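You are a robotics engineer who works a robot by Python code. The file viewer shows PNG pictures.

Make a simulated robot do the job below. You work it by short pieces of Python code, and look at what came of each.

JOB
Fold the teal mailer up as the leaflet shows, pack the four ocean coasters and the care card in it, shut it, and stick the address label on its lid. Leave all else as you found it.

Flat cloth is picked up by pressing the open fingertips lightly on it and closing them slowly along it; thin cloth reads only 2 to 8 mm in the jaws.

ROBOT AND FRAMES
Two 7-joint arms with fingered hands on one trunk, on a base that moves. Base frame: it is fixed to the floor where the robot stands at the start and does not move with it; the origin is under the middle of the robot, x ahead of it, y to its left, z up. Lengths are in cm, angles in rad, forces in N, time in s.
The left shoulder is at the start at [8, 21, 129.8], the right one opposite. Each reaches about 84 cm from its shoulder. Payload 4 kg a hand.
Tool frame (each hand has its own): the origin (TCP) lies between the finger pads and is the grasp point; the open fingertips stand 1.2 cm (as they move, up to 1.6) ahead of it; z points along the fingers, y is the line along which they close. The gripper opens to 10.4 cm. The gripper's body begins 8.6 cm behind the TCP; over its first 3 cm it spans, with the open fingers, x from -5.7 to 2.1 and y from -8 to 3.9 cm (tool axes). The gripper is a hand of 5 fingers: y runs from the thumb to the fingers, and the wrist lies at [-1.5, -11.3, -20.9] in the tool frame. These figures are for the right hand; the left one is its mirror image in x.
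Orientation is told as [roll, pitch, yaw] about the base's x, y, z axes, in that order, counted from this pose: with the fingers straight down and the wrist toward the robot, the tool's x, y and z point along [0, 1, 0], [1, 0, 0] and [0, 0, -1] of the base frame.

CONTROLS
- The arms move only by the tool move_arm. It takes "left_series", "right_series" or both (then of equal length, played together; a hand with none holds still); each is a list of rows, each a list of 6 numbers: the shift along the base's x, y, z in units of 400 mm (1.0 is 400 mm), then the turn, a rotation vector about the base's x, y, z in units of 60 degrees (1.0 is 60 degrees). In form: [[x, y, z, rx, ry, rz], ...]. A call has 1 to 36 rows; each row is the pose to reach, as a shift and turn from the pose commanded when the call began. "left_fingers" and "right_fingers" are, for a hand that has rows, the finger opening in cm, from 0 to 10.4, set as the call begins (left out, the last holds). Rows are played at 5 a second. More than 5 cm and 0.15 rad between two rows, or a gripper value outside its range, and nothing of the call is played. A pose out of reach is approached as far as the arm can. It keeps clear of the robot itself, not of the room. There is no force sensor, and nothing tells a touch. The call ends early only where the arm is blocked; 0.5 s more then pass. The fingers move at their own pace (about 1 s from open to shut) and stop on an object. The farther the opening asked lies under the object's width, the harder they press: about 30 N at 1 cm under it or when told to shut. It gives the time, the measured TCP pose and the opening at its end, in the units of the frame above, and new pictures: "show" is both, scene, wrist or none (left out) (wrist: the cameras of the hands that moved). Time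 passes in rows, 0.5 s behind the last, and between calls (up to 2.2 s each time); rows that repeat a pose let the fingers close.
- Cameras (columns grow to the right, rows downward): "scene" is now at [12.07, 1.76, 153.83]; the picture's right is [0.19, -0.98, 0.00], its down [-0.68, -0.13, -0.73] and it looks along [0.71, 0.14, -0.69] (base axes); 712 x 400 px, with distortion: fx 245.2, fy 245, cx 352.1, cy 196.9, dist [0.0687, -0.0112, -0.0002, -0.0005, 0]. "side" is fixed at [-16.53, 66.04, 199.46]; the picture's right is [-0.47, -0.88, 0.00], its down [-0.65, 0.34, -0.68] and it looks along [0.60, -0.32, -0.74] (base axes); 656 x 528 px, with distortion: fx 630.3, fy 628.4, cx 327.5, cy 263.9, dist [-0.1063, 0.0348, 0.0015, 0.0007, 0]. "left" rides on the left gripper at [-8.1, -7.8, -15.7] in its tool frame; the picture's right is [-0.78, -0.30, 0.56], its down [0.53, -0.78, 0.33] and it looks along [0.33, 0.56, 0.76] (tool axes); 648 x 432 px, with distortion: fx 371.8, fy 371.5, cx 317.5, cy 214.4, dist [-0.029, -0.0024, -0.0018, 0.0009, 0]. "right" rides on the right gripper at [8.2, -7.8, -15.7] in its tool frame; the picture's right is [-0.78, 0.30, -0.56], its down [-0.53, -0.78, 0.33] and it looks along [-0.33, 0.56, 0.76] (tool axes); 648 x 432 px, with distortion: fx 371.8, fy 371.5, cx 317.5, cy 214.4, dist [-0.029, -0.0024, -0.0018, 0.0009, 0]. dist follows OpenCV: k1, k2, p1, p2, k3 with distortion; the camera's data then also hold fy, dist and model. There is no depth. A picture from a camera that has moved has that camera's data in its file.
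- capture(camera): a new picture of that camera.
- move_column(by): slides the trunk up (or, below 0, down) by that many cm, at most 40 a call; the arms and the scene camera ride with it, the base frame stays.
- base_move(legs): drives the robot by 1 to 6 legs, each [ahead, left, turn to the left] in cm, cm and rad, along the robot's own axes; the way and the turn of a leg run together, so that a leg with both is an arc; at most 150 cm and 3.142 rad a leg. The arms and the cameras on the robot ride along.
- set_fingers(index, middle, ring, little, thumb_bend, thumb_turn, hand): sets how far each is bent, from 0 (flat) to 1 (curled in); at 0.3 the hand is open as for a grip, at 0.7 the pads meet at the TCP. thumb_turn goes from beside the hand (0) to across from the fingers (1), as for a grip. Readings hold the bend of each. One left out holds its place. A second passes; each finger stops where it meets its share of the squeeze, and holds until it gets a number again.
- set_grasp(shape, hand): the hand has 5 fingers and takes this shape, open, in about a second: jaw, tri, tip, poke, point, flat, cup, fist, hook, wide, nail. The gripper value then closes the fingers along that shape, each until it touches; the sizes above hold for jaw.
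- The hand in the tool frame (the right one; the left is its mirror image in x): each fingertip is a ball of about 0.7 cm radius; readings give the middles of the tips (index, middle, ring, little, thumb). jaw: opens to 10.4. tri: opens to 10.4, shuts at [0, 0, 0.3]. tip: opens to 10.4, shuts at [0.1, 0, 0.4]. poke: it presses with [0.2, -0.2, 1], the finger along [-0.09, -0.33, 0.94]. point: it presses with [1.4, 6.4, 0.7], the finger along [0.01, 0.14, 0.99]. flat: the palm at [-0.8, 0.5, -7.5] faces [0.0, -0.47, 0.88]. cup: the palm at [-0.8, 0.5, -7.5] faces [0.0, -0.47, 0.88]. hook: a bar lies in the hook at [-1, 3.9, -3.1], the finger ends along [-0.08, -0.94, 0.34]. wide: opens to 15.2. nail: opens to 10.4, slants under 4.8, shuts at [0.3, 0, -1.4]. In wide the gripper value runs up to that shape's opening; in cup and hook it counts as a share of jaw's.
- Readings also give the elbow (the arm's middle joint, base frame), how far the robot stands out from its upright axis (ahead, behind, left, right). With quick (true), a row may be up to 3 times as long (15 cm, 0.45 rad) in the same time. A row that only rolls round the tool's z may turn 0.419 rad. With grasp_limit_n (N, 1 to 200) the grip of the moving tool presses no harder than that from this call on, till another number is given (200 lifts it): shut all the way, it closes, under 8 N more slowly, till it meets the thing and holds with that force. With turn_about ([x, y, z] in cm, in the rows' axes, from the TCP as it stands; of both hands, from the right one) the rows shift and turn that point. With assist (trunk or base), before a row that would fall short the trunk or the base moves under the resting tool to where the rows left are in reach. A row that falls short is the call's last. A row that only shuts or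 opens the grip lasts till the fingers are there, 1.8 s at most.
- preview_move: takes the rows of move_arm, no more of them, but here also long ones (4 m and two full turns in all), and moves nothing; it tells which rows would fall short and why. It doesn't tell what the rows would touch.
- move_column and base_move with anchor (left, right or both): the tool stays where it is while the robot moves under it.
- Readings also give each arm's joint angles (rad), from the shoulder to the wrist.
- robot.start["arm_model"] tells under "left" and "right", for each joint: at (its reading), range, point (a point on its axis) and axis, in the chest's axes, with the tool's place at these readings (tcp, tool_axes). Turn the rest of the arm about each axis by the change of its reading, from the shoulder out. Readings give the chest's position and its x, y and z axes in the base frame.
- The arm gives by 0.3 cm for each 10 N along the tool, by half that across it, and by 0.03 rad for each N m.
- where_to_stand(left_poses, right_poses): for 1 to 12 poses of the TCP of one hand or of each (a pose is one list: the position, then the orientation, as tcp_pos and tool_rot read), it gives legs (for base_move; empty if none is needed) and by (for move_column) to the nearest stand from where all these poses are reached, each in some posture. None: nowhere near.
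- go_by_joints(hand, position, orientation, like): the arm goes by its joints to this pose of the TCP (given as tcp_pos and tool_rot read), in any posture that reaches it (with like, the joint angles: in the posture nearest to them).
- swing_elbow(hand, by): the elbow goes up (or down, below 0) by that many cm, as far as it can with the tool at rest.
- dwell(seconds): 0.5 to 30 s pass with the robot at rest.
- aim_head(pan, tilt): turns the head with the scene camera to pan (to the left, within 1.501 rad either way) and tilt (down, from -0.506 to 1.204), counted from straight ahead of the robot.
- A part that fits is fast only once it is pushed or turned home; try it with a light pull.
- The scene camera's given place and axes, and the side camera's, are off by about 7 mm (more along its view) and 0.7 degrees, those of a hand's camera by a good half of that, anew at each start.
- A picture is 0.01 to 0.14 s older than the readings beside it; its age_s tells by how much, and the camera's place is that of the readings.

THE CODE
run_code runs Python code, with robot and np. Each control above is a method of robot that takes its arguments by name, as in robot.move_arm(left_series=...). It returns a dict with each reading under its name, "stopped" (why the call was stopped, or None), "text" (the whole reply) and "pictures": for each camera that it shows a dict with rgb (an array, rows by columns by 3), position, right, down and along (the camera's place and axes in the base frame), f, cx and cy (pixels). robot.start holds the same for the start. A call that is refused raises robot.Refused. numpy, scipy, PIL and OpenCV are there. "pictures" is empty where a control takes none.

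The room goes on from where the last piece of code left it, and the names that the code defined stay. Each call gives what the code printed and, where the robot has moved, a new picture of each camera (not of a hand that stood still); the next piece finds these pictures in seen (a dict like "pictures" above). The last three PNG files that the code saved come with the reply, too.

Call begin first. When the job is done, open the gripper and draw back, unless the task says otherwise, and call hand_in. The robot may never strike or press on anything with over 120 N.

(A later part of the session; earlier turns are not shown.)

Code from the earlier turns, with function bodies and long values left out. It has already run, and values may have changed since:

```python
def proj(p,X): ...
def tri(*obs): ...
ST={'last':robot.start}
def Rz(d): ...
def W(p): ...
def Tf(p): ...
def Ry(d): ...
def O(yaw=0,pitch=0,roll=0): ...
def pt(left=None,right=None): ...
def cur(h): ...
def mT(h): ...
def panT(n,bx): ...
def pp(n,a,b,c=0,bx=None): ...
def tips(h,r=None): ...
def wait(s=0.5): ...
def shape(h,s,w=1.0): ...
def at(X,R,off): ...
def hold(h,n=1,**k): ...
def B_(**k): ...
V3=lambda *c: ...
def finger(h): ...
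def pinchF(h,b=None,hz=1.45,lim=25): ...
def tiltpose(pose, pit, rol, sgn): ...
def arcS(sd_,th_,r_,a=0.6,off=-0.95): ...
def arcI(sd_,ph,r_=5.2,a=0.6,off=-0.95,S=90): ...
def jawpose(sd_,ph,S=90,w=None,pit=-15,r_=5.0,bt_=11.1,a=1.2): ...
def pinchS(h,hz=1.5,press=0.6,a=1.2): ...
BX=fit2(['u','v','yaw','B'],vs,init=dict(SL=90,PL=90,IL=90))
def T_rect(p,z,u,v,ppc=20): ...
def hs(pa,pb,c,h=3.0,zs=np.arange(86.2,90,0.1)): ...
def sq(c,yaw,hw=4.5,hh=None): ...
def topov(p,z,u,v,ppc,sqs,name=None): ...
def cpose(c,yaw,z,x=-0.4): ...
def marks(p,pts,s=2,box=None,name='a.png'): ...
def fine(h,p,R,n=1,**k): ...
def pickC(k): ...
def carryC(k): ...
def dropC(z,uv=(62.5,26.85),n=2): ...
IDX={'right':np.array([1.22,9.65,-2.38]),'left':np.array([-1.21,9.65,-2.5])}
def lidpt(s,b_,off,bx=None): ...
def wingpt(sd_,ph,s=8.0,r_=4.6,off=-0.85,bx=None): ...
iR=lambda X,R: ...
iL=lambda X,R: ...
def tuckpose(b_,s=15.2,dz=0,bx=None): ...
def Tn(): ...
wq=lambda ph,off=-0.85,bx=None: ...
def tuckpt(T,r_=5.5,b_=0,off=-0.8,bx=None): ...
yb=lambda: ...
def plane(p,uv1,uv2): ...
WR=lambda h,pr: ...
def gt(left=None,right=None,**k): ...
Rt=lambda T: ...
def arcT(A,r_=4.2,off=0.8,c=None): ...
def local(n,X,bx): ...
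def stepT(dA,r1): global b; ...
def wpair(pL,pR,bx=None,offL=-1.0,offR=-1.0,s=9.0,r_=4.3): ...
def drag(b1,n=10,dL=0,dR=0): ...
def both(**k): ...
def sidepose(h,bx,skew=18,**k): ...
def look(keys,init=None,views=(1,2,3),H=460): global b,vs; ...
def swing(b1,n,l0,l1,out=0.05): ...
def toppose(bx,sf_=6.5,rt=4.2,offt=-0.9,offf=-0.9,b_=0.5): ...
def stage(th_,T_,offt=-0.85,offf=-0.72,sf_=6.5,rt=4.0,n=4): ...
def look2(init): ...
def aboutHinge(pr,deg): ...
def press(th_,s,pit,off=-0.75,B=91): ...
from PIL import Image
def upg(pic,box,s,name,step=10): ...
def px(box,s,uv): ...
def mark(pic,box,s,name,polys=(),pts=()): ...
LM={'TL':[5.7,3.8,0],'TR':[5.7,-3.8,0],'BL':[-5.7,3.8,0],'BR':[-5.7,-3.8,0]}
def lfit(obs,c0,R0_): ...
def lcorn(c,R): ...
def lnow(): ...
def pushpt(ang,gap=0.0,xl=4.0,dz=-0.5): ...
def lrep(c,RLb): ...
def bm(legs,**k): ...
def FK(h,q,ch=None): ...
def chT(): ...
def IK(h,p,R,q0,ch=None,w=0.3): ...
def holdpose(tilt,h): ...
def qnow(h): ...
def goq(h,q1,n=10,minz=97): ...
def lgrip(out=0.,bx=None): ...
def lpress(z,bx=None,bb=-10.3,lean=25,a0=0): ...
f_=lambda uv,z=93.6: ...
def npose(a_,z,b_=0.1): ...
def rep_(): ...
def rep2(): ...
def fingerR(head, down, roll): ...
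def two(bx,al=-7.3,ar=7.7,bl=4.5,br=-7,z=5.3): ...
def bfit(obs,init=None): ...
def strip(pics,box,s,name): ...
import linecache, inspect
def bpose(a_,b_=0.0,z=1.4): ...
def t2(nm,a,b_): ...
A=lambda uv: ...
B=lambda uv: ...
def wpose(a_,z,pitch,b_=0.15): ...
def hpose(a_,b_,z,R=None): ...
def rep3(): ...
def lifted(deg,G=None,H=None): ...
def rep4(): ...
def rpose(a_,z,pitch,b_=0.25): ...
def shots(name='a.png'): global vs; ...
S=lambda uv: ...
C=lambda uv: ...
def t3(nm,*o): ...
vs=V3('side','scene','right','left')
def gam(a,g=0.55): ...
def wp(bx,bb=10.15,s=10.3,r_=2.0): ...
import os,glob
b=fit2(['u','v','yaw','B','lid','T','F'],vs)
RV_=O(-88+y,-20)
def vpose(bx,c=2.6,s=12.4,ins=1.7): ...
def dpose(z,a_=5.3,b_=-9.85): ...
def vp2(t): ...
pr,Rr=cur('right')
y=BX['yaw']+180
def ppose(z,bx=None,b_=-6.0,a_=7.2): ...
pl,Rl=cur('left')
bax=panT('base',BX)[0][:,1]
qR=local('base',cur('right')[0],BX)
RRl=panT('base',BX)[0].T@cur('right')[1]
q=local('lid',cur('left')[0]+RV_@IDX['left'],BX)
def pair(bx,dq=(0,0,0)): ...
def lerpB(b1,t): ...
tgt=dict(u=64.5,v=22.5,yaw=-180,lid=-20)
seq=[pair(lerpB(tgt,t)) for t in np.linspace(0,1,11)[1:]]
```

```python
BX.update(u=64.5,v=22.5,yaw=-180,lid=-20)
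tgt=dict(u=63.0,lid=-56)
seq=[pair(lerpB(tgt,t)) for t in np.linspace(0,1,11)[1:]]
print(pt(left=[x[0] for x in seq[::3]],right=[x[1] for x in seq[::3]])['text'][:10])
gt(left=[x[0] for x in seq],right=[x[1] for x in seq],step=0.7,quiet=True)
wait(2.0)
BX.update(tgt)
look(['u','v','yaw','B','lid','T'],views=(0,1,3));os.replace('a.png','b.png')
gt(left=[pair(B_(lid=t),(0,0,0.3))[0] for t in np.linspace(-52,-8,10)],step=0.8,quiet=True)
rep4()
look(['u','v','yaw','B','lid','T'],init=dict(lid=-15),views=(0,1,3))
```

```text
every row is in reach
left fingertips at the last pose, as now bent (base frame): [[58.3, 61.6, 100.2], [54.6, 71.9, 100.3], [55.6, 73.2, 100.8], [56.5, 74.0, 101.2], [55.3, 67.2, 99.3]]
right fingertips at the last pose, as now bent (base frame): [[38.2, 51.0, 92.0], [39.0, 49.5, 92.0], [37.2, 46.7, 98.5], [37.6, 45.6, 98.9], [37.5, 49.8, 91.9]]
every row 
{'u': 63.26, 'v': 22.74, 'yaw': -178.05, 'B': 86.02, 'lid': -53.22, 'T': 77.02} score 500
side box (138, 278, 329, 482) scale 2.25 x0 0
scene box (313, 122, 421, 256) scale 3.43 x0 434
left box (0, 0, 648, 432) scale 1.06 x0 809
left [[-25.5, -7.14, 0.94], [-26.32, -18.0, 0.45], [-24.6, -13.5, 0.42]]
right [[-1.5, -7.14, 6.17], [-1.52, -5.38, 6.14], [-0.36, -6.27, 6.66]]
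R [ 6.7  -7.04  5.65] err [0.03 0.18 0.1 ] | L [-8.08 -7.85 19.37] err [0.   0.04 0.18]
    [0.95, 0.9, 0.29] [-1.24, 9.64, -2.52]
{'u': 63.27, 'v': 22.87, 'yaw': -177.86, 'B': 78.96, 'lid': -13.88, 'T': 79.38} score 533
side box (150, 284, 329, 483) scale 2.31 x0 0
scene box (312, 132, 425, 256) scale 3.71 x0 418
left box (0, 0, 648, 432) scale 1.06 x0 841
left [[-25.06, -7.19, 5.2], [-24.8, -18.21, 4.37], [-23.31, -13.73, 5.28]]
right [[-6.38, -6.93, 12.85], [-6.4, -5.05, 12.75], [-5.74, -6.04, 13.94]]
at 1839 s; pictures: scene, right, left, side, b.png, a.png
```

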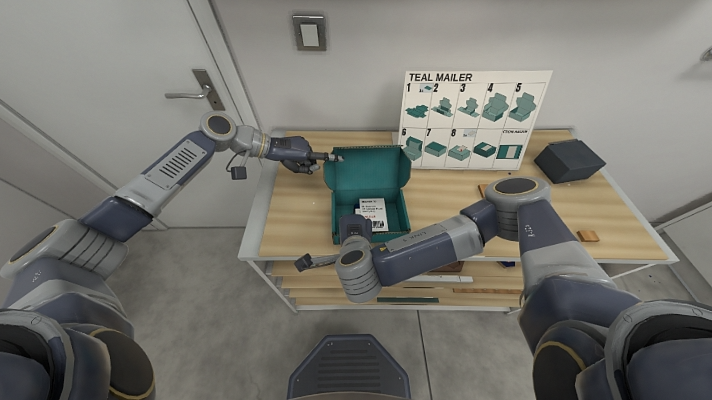

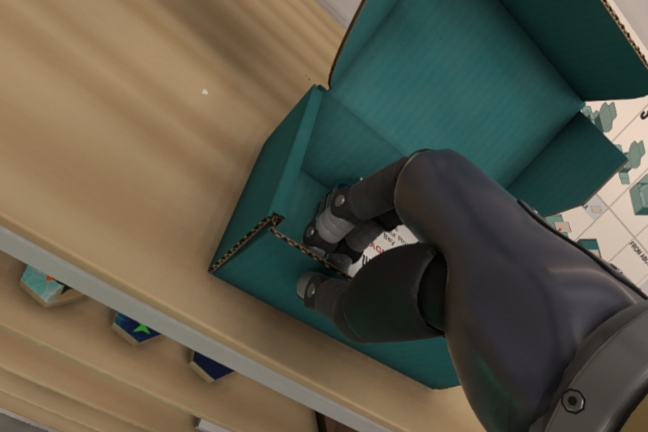

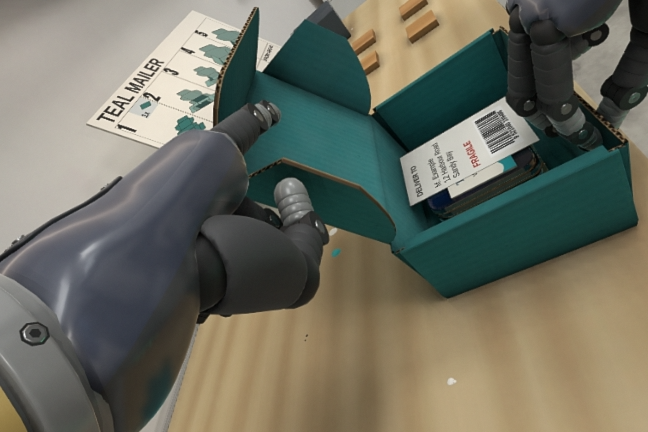

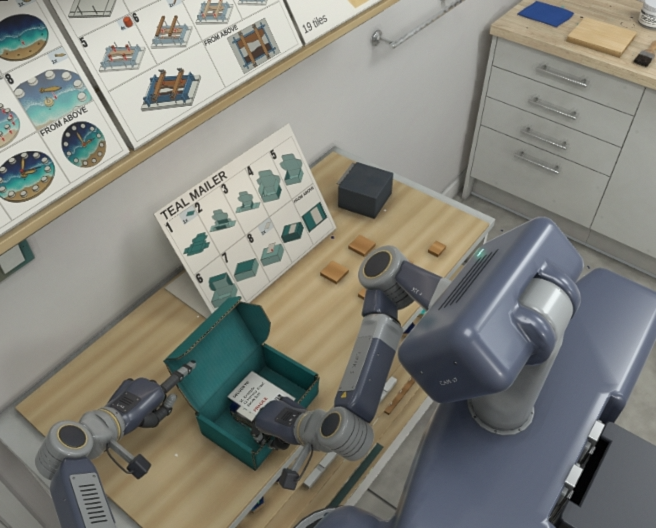

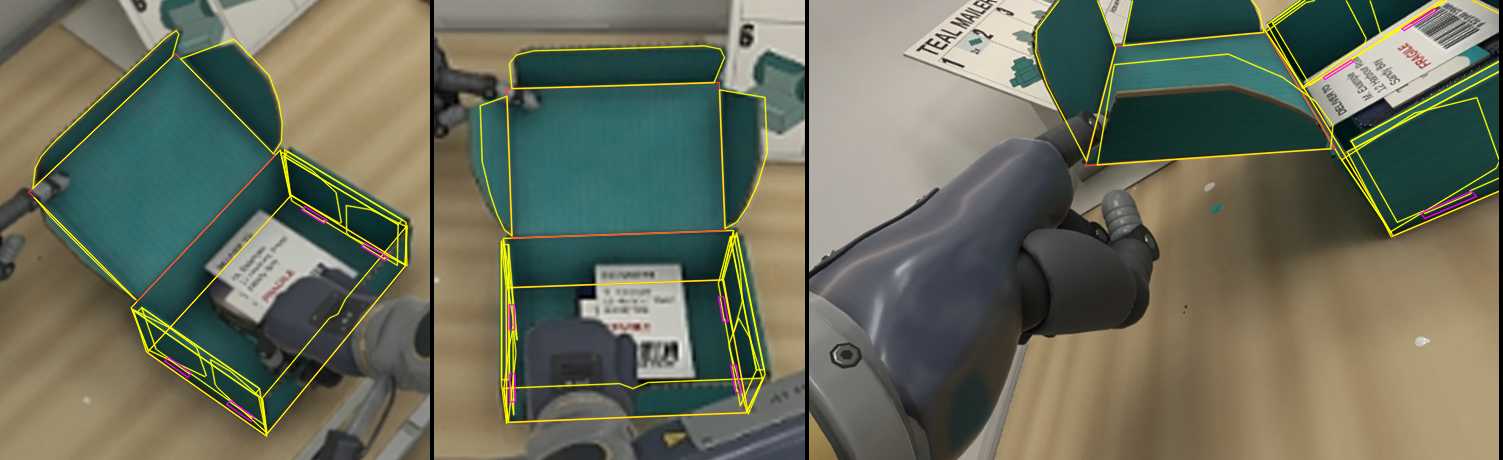

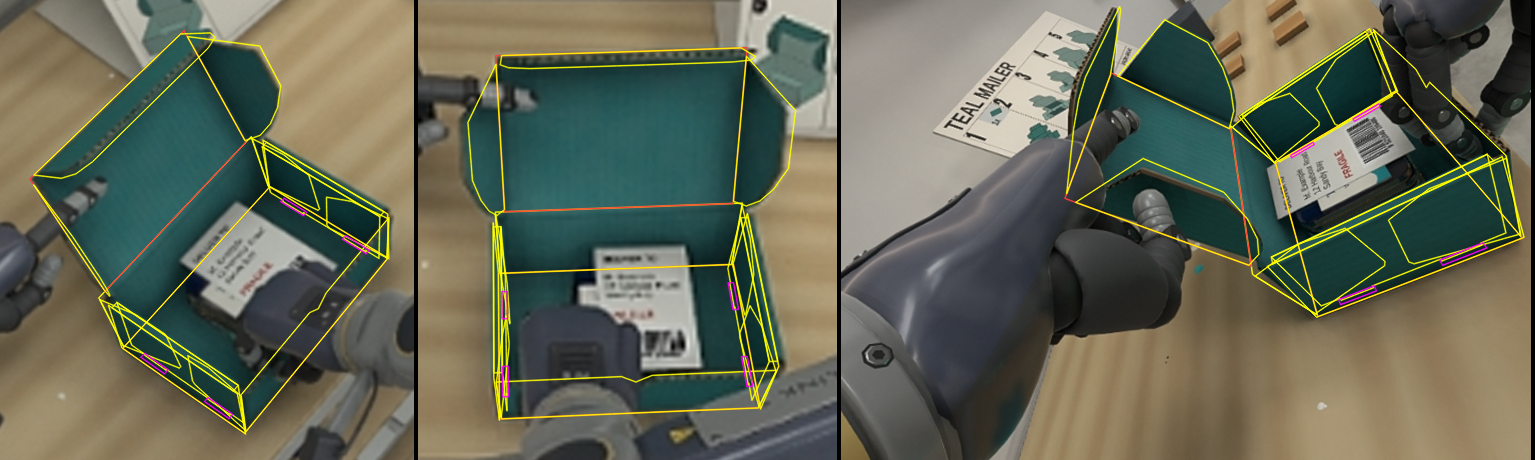

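```python
BX.update(b)
pl,Rl=cur('left')
gt(left=[(pl+[-1.5,1,0.8],Rl),(pl+[-3,9,2],Rl)],step=1.0,quiet=True)
hold('right',4,rf=3.0,grasp_limit_n=200,quiet=True)
pr,Rr=cur('right')
gt(right=[(pr+[-0.3,0,5],Rr),(pr+[0,-4,9],O(25,-8))],step=1.2,quiet=True)
gt(right=[((62,20,101),O(70,-3)),((62,17,100),O(92,0))],left=[iL(pp('base',3,-13,14),O(-80,0))]*2,step=2,quiet=True)
look(['u','v','yaw','B','lid','T','F','wL','wR'],views=(1,2,3))
Image.fromarray(vs[2]['rgb']).resize((1944,1296),Image.BICUBIC).save('b.png')
Image.fromarray(vs[3]['rgb']).resize((1944,1296),Image.BICUBIC).save('c.png')
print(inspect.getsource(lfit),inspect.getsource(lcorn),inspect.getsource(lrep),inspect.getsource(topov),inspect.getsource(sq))
```

```text
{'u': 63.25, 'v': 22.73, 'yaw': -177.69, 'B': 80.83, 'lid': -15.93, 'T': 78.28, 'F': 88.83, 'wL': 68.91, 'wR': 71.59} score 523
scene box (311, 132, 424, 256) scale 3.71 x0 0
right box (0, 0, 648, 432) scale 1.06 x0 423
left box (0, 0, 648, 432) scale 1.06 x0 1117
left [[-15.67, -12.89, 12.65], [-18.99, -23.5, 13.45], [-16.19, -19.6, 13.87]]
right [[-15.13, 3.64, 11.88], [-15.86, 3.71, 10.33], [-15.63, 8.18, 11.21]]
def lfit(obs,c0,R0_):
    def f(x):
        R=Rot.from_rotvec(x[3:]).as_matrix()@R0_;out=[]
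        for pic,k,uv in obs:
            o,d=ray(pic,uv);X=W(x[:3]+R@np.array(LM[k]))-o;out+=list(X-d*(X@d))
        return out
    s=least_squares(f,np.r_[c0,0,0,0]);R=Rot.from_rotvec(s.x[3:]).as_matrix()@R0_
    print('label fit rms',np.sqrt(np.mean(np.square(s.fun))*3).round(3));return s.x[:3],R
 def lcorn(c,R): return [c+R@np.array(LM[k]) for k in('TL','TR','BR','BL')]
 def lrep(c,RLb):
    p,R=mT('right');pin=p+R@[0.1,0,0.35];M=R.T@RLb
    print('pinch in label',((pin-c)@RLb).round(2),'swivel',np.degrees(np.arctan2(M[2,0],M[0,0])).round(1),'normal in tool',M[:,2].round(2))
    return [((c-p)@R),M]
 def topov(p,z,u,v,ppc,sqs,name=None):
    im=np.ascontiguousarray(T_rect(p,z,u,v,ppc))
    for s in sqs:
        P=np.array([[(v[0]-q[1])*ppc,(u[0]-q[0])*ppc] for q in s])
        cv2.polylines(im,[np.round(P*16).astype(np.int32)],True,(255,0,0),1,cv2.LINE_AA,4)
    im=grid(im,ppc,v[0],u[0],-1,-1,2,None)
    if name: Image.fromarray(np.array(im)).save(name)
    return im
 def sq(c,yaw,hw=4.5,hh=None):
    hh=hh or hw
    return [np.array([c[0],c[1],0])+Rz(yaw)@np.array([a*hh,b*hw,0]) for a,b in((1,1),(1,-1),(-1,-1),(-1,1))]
at 1851 s; pictures: scene, right, left, side, a.png, b.png, c.png
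```

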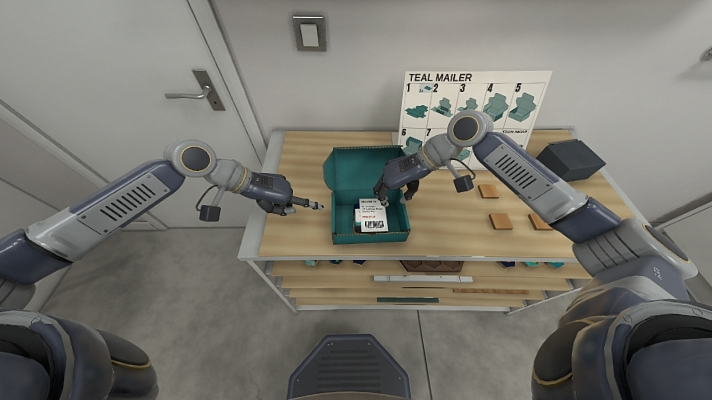

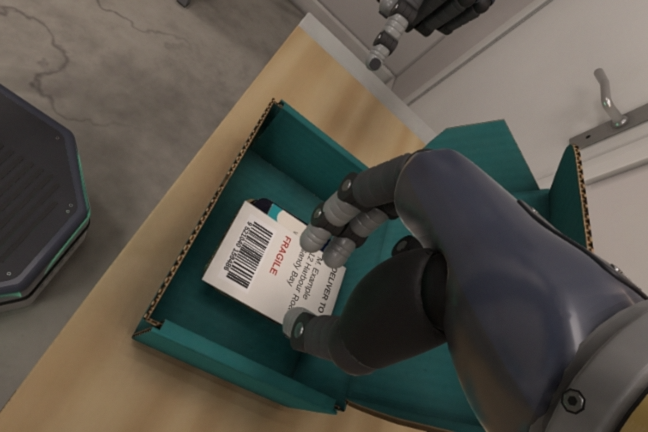

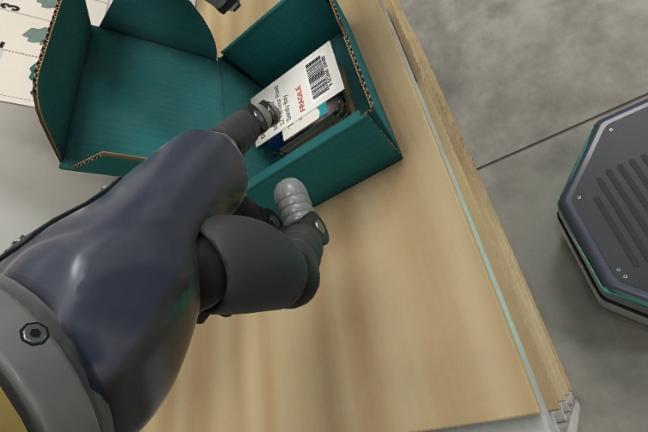

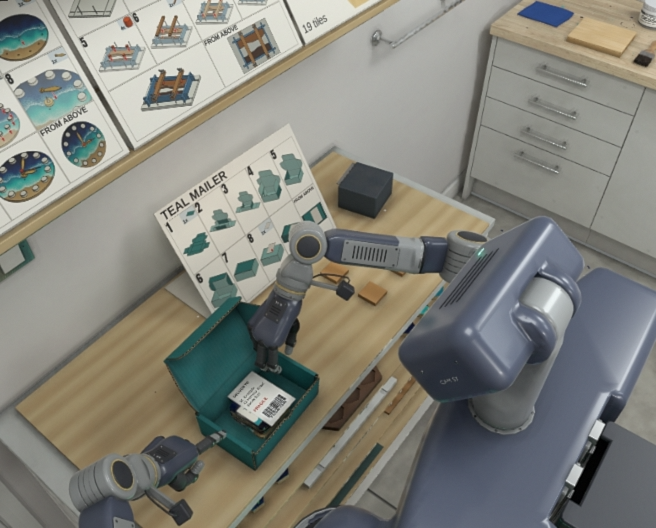

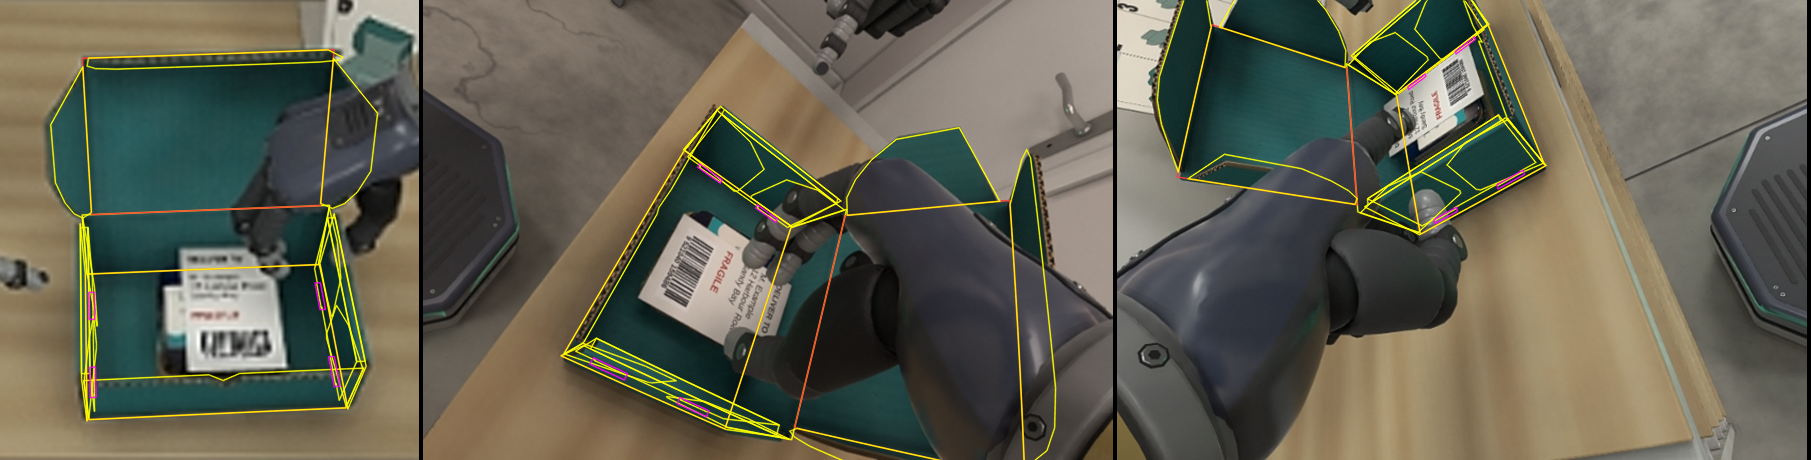

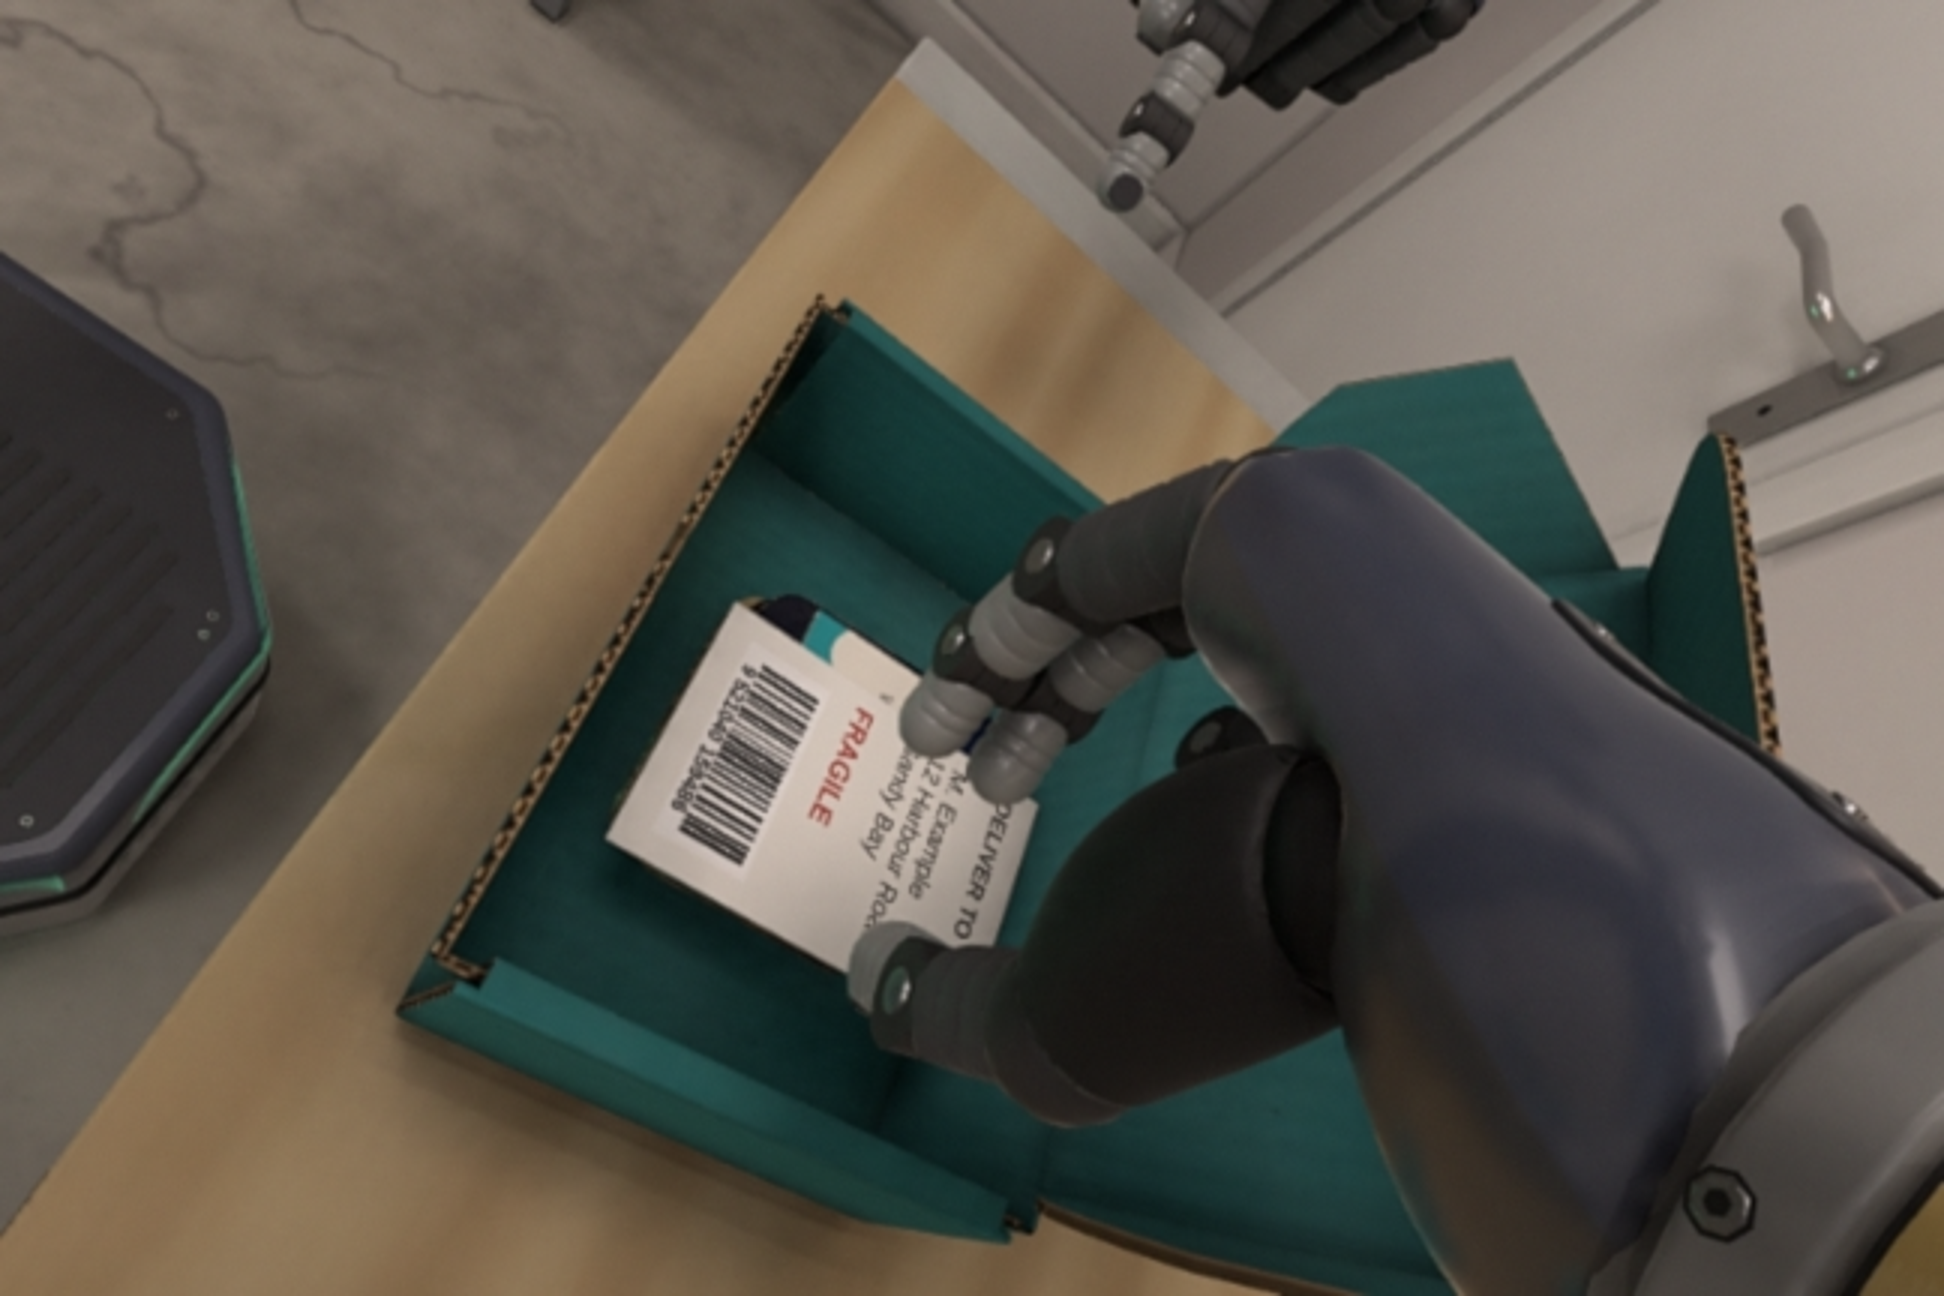

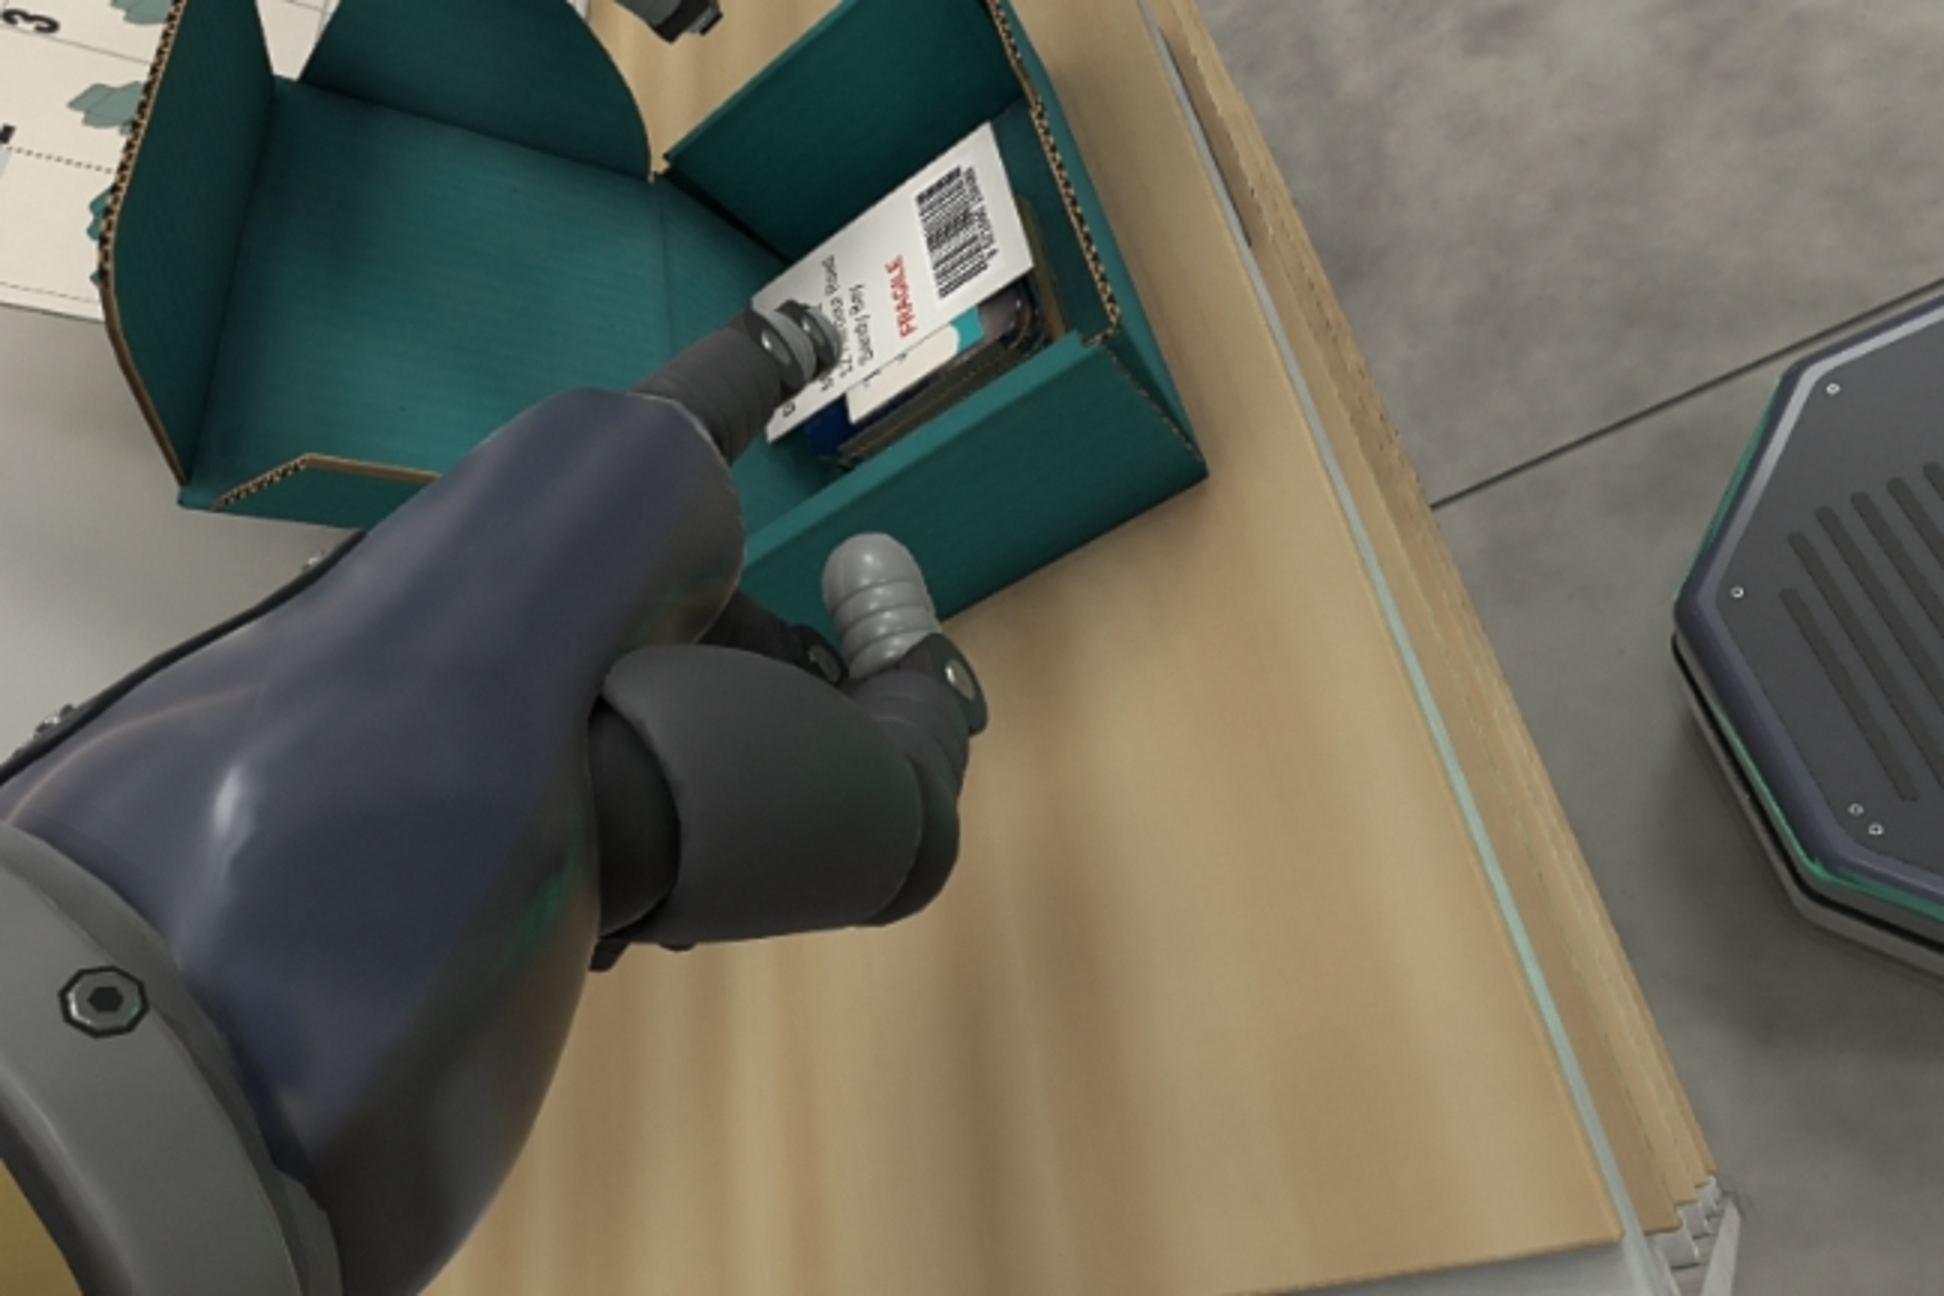

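```python
BX.update(b);side,sc,rt,lf=vs
D=lambda uv:(uv[0]/3-0.5,uv[1]/3-0.5)
def t4(nm,*o):
    X,e=tri(*o);print(nm,Tf(X).round(2),local('base',Tf(X),BX),e);return Tf(X)
t4('lab BL',(rt,D((733,602))),(lf,D((1033,265))))
t4('lab BR',(rt,D((606,836))),(lf,D((989,122))))
t4('lab TL',(rt,D((1039,803))),(lf,D((769,442))))
t4('card FL',(rt,D((817,611))),(lf,D((981,338))))
print(LM)
cl,Rl_=lfit([(rt,'BL',D((733,602))),(lf,'BL',D((1033,265))),(rt,'BR',D((606,836))),(lf,'BR',D((989,122))),(rt,'TL',D((1039,803))),(lf,'TL',D((769,442))),(lf,'TR',D((749,299)))],np.array([64,21,90.]),np.eye(3))
print(cl,local('base',cl,BX),Rl_.round(3))
a1=topov(rt,89.8,(72,54),(34,12),40,[lcorn(cl,Rl_)]);a2=topov(lf,89.8,(72,54),(34,12),40,[lcorn(cl,Rl_)])
Image.fromarray(np.hstack([np.array(a1),np.array(a2)])).save('a.png')
```

```text
lab BL [58.51 24.86 89.56] [ 4.65 -2.32  3.21] [0.03, 0.03]
lab BR [58.72 17.36 89.48] [4.75 5.18 3.13] [0.07, 0.07]
lab TL [69.85 25.19 89.55] [-6.69 -2.19  3.2 ] [0.1, 0.1]
card FL [60.82 26.33 89.46] [ 2.28 -3.7   3.11] [0.01, 0.01]
{'TL': [5.7, 3.8, 0], 'TR': [5.7, -3.8, 0], 'BL': [-5.7, 3.8, 0], 'BR': [-5.7, -3.8, 0]}
label fit rms 0.079
[64.3  21.26 89.5 ] [-0.99  1.51  3.15] [[ 1.   -0.03  0.  ]
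 [ 0.03  1.   -0.01]
 [-0.    0.01  1.  ]]
at 1851 s; pictures: a.png
```

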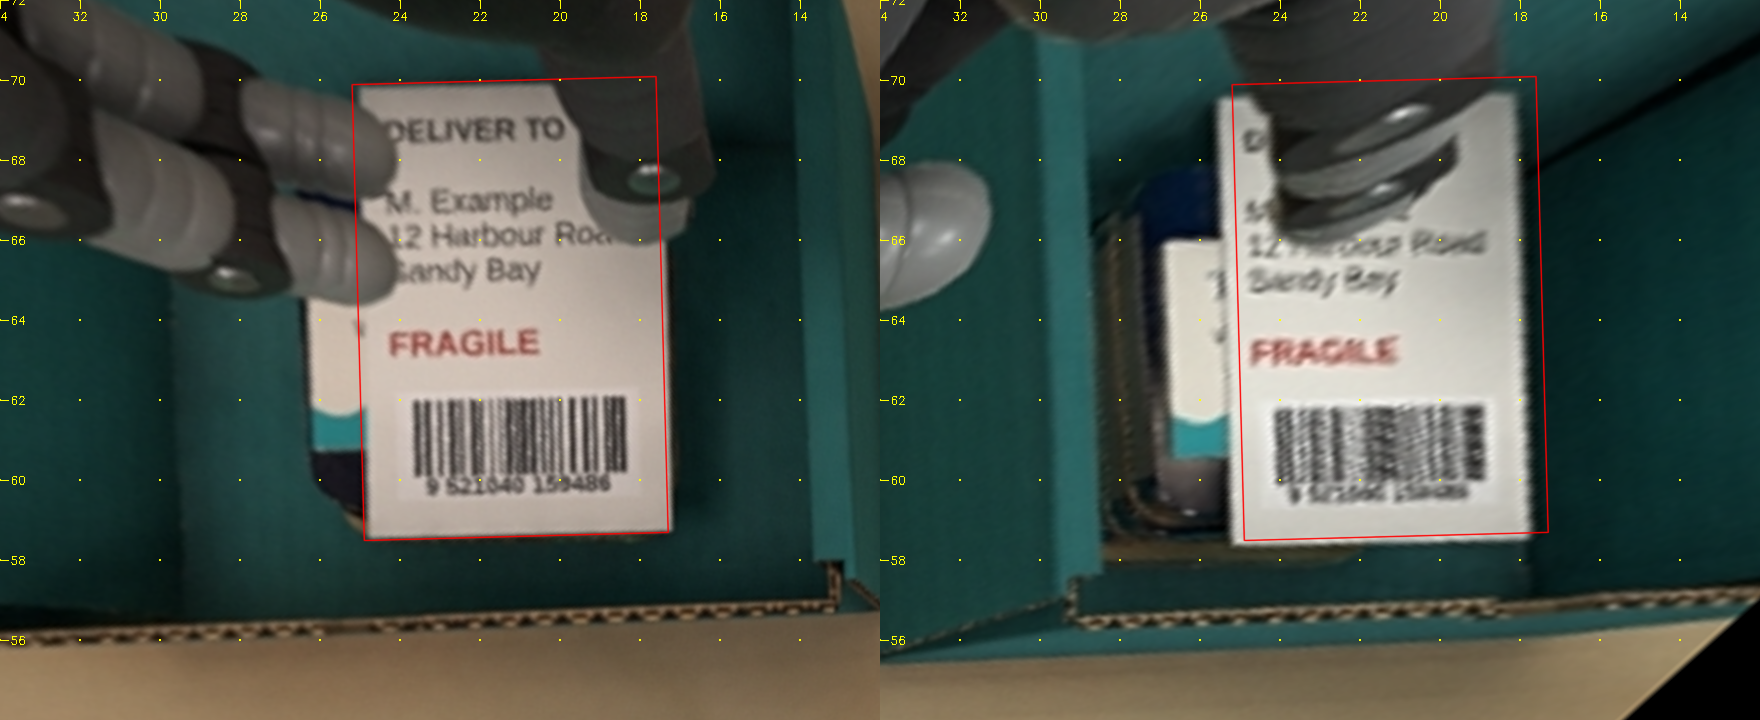

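```python
y=BX['yaw']+180
gt(right=[((60,19,102),O(92,0))],quiet=True)
print(shape('right','tip'))
TT={}
for w in(7.6,8.8):
    hold('right',4,rf=w,quiet=True);r=wait(0.5);TT[w]=np.array(r['right_fingertips']);print(w,r['right_gripper_width'],TT[w].tolist(),r['right_bend'])
MID=(TT[7.6][0]+TT[7.6][4])/2;print(MID)
yl=np.degrees(np.arctan2(Rl_[1,0],Rl_[0,0]));print(yl)
def gpose(xl,dz,lean=40,yo=0.0):
    X=cl+Rl_@np.array([xl,yo,0])+[0,0,dz];return at(X,Rz(yl)@Ry(-lean)@O(90),MID)
print(pt(right=[gpose(2,8),gpose(4.9,-0.3)])['text'][:10])
```

```text
[[-0.02  5.83  0.17]
 [-0.96 -0.35 -4.72]
 [-2.53 -0.65 -5.53]
 [-3.56 -0.84 -6.22]
 [-0.08 -5.87  0.18]]
7.6 7.44 [[-0.03, 4.5, 0.45], [-0.96, -0.35, -4.72], [-2.53, -0.65, -5.53], [-3.56, -0.84, -6.22], [-0.01, -4.57, 0.27]] [0.41, 0.93, 0.95, 0.96, 0.4, 1.0]
8.8 8.64 [[0.04, 5.08, 0.35], [-0.96, -0.35, -4.72], [-2.53, -0.65, -5.53], [-3.56, -0.84, -6.22], [0.04, -5.21, 0.33]] [0.36, 0.93, 0.95, 0.96, 0.36, 0.98]
[-0.02 -0.04  0.36]
1.5341468590239904
every row is in reach
right fingertips at the last pose, as now bent (base frame): [[51.0, 53.6, 89.2], [51.1, 47.6, 93.7], [51.9, 47.6, 95.4], [52.3, 47.7, 96.6], [55.6, 44.4, 89.3]]
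every row
at 1857 s; pictures: scene, right, side
```

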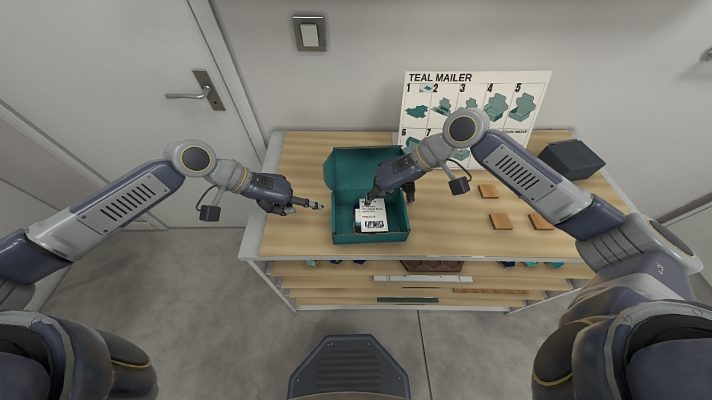

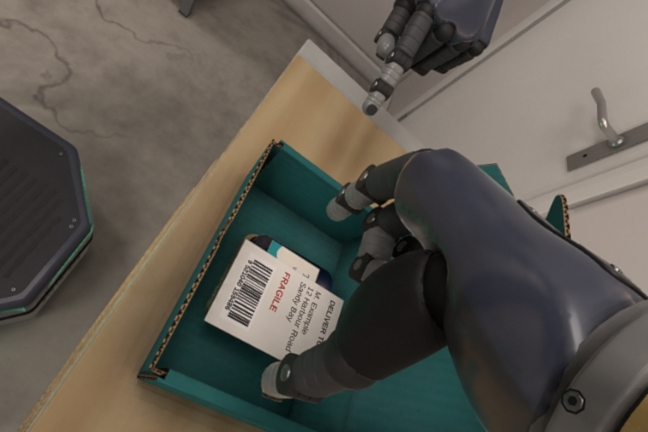

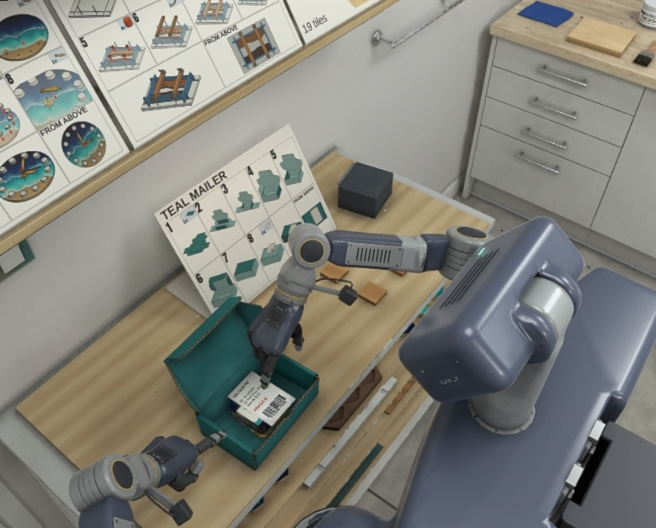

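```python
def back(pr,d): return (pr[0]-d*pr[1][:,2],pr[1])
G=gpose(4.9,-0.3)
gt(right=[back(G,11),back(G,6),back(G,3.0)],left=[iL(pp('base',3,-16,14),O(-60,8))]*3,step=1.5,quiet=True)
def shots(name='a.png',g=0.75):
    global vs
    vs=V3('side','scene','right','left');X=W(mT('right')[0]+[0,0,-1]);ims=[]
    for p,hw in((vs[2],130),(vs[3],90),(vs[0],45)):
        c=np.array(proj(p,[X])[0]).round().astype(int)
        c=np.clip(c,hw,np.array(p['rgb'].shape[1::-1])-hw)
        ims.append(np.array(Image.fromarray(gam(p['rgb'],g)).crop((c[0]-hw,c[1]-hw,c[0]+hw,c[1]+hw)).resize((650,650),Image.BICUBIC)))
    Image.fromarray(np.hstack(ims)).save(name)
def rep5():
    T=tips('right');print('w',ST['last']['right_gripper_width'],'idx',((T[0]-cl)@Rl_).round(2),'th',((T[4]-cl)@Rl_).round(2),'err',(mT('right')[0]-cur('right')[0]).round(2))
shots();rep5()
```

```text
w 8.65 idx [3.06 5.07 1.96] th [ 3.07 -5.22  2.15] err [ 0.16 -0.07  0.08]
at 1860 s; pictures: scene, right, left, side, a.png
```

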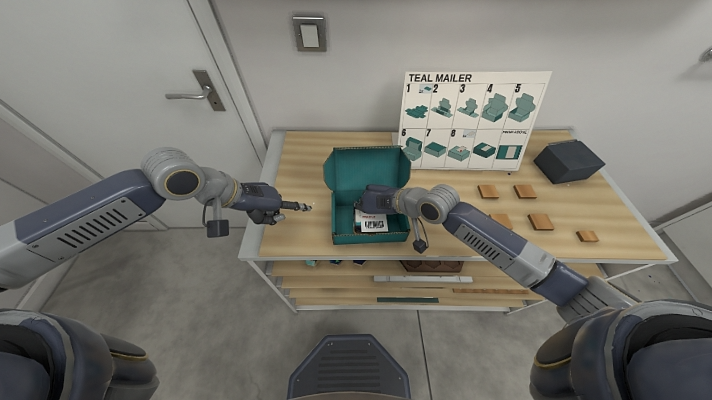

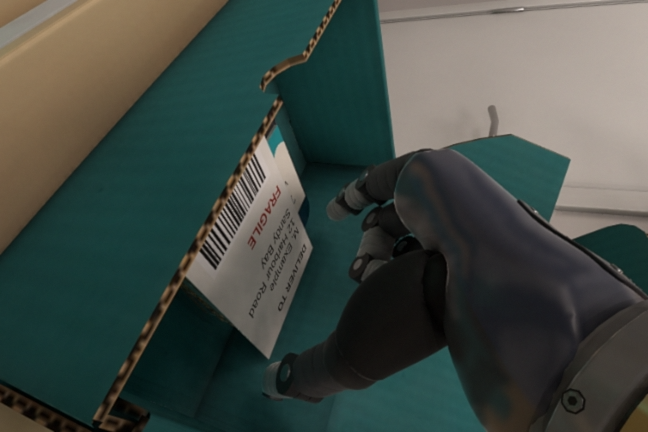

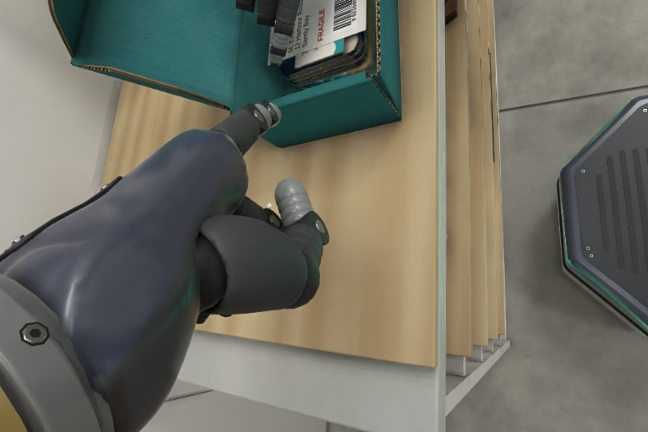

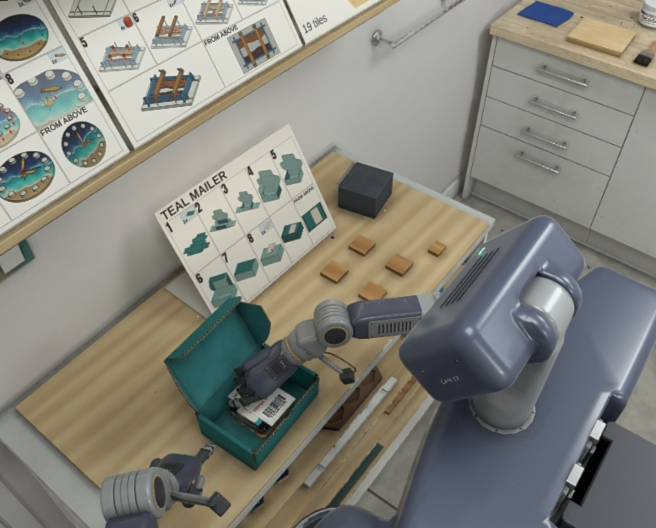

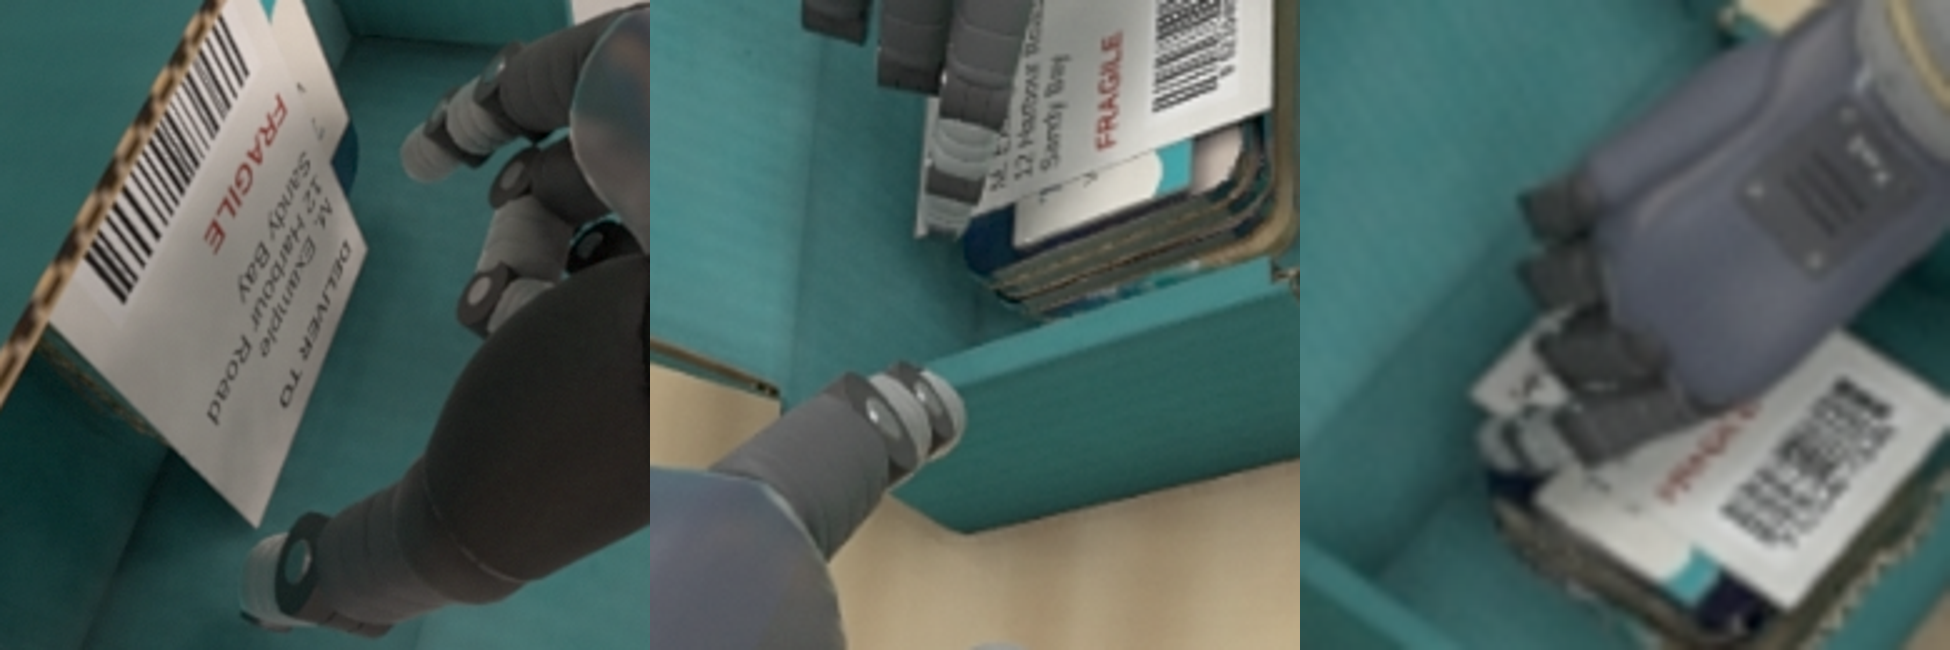

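```python
rt2=vs[2]
mark(rt2,(230,170,380,420),5,'a.png',polys=[lcorn(cl,Rl_)],pts=list(tips('right')[[0,4]]))
Image.fromarray(gam(np.array(Image.open('a.png')),0.7)).save('a.png')
```

```text
at 1860 s; pictures: a.png
```

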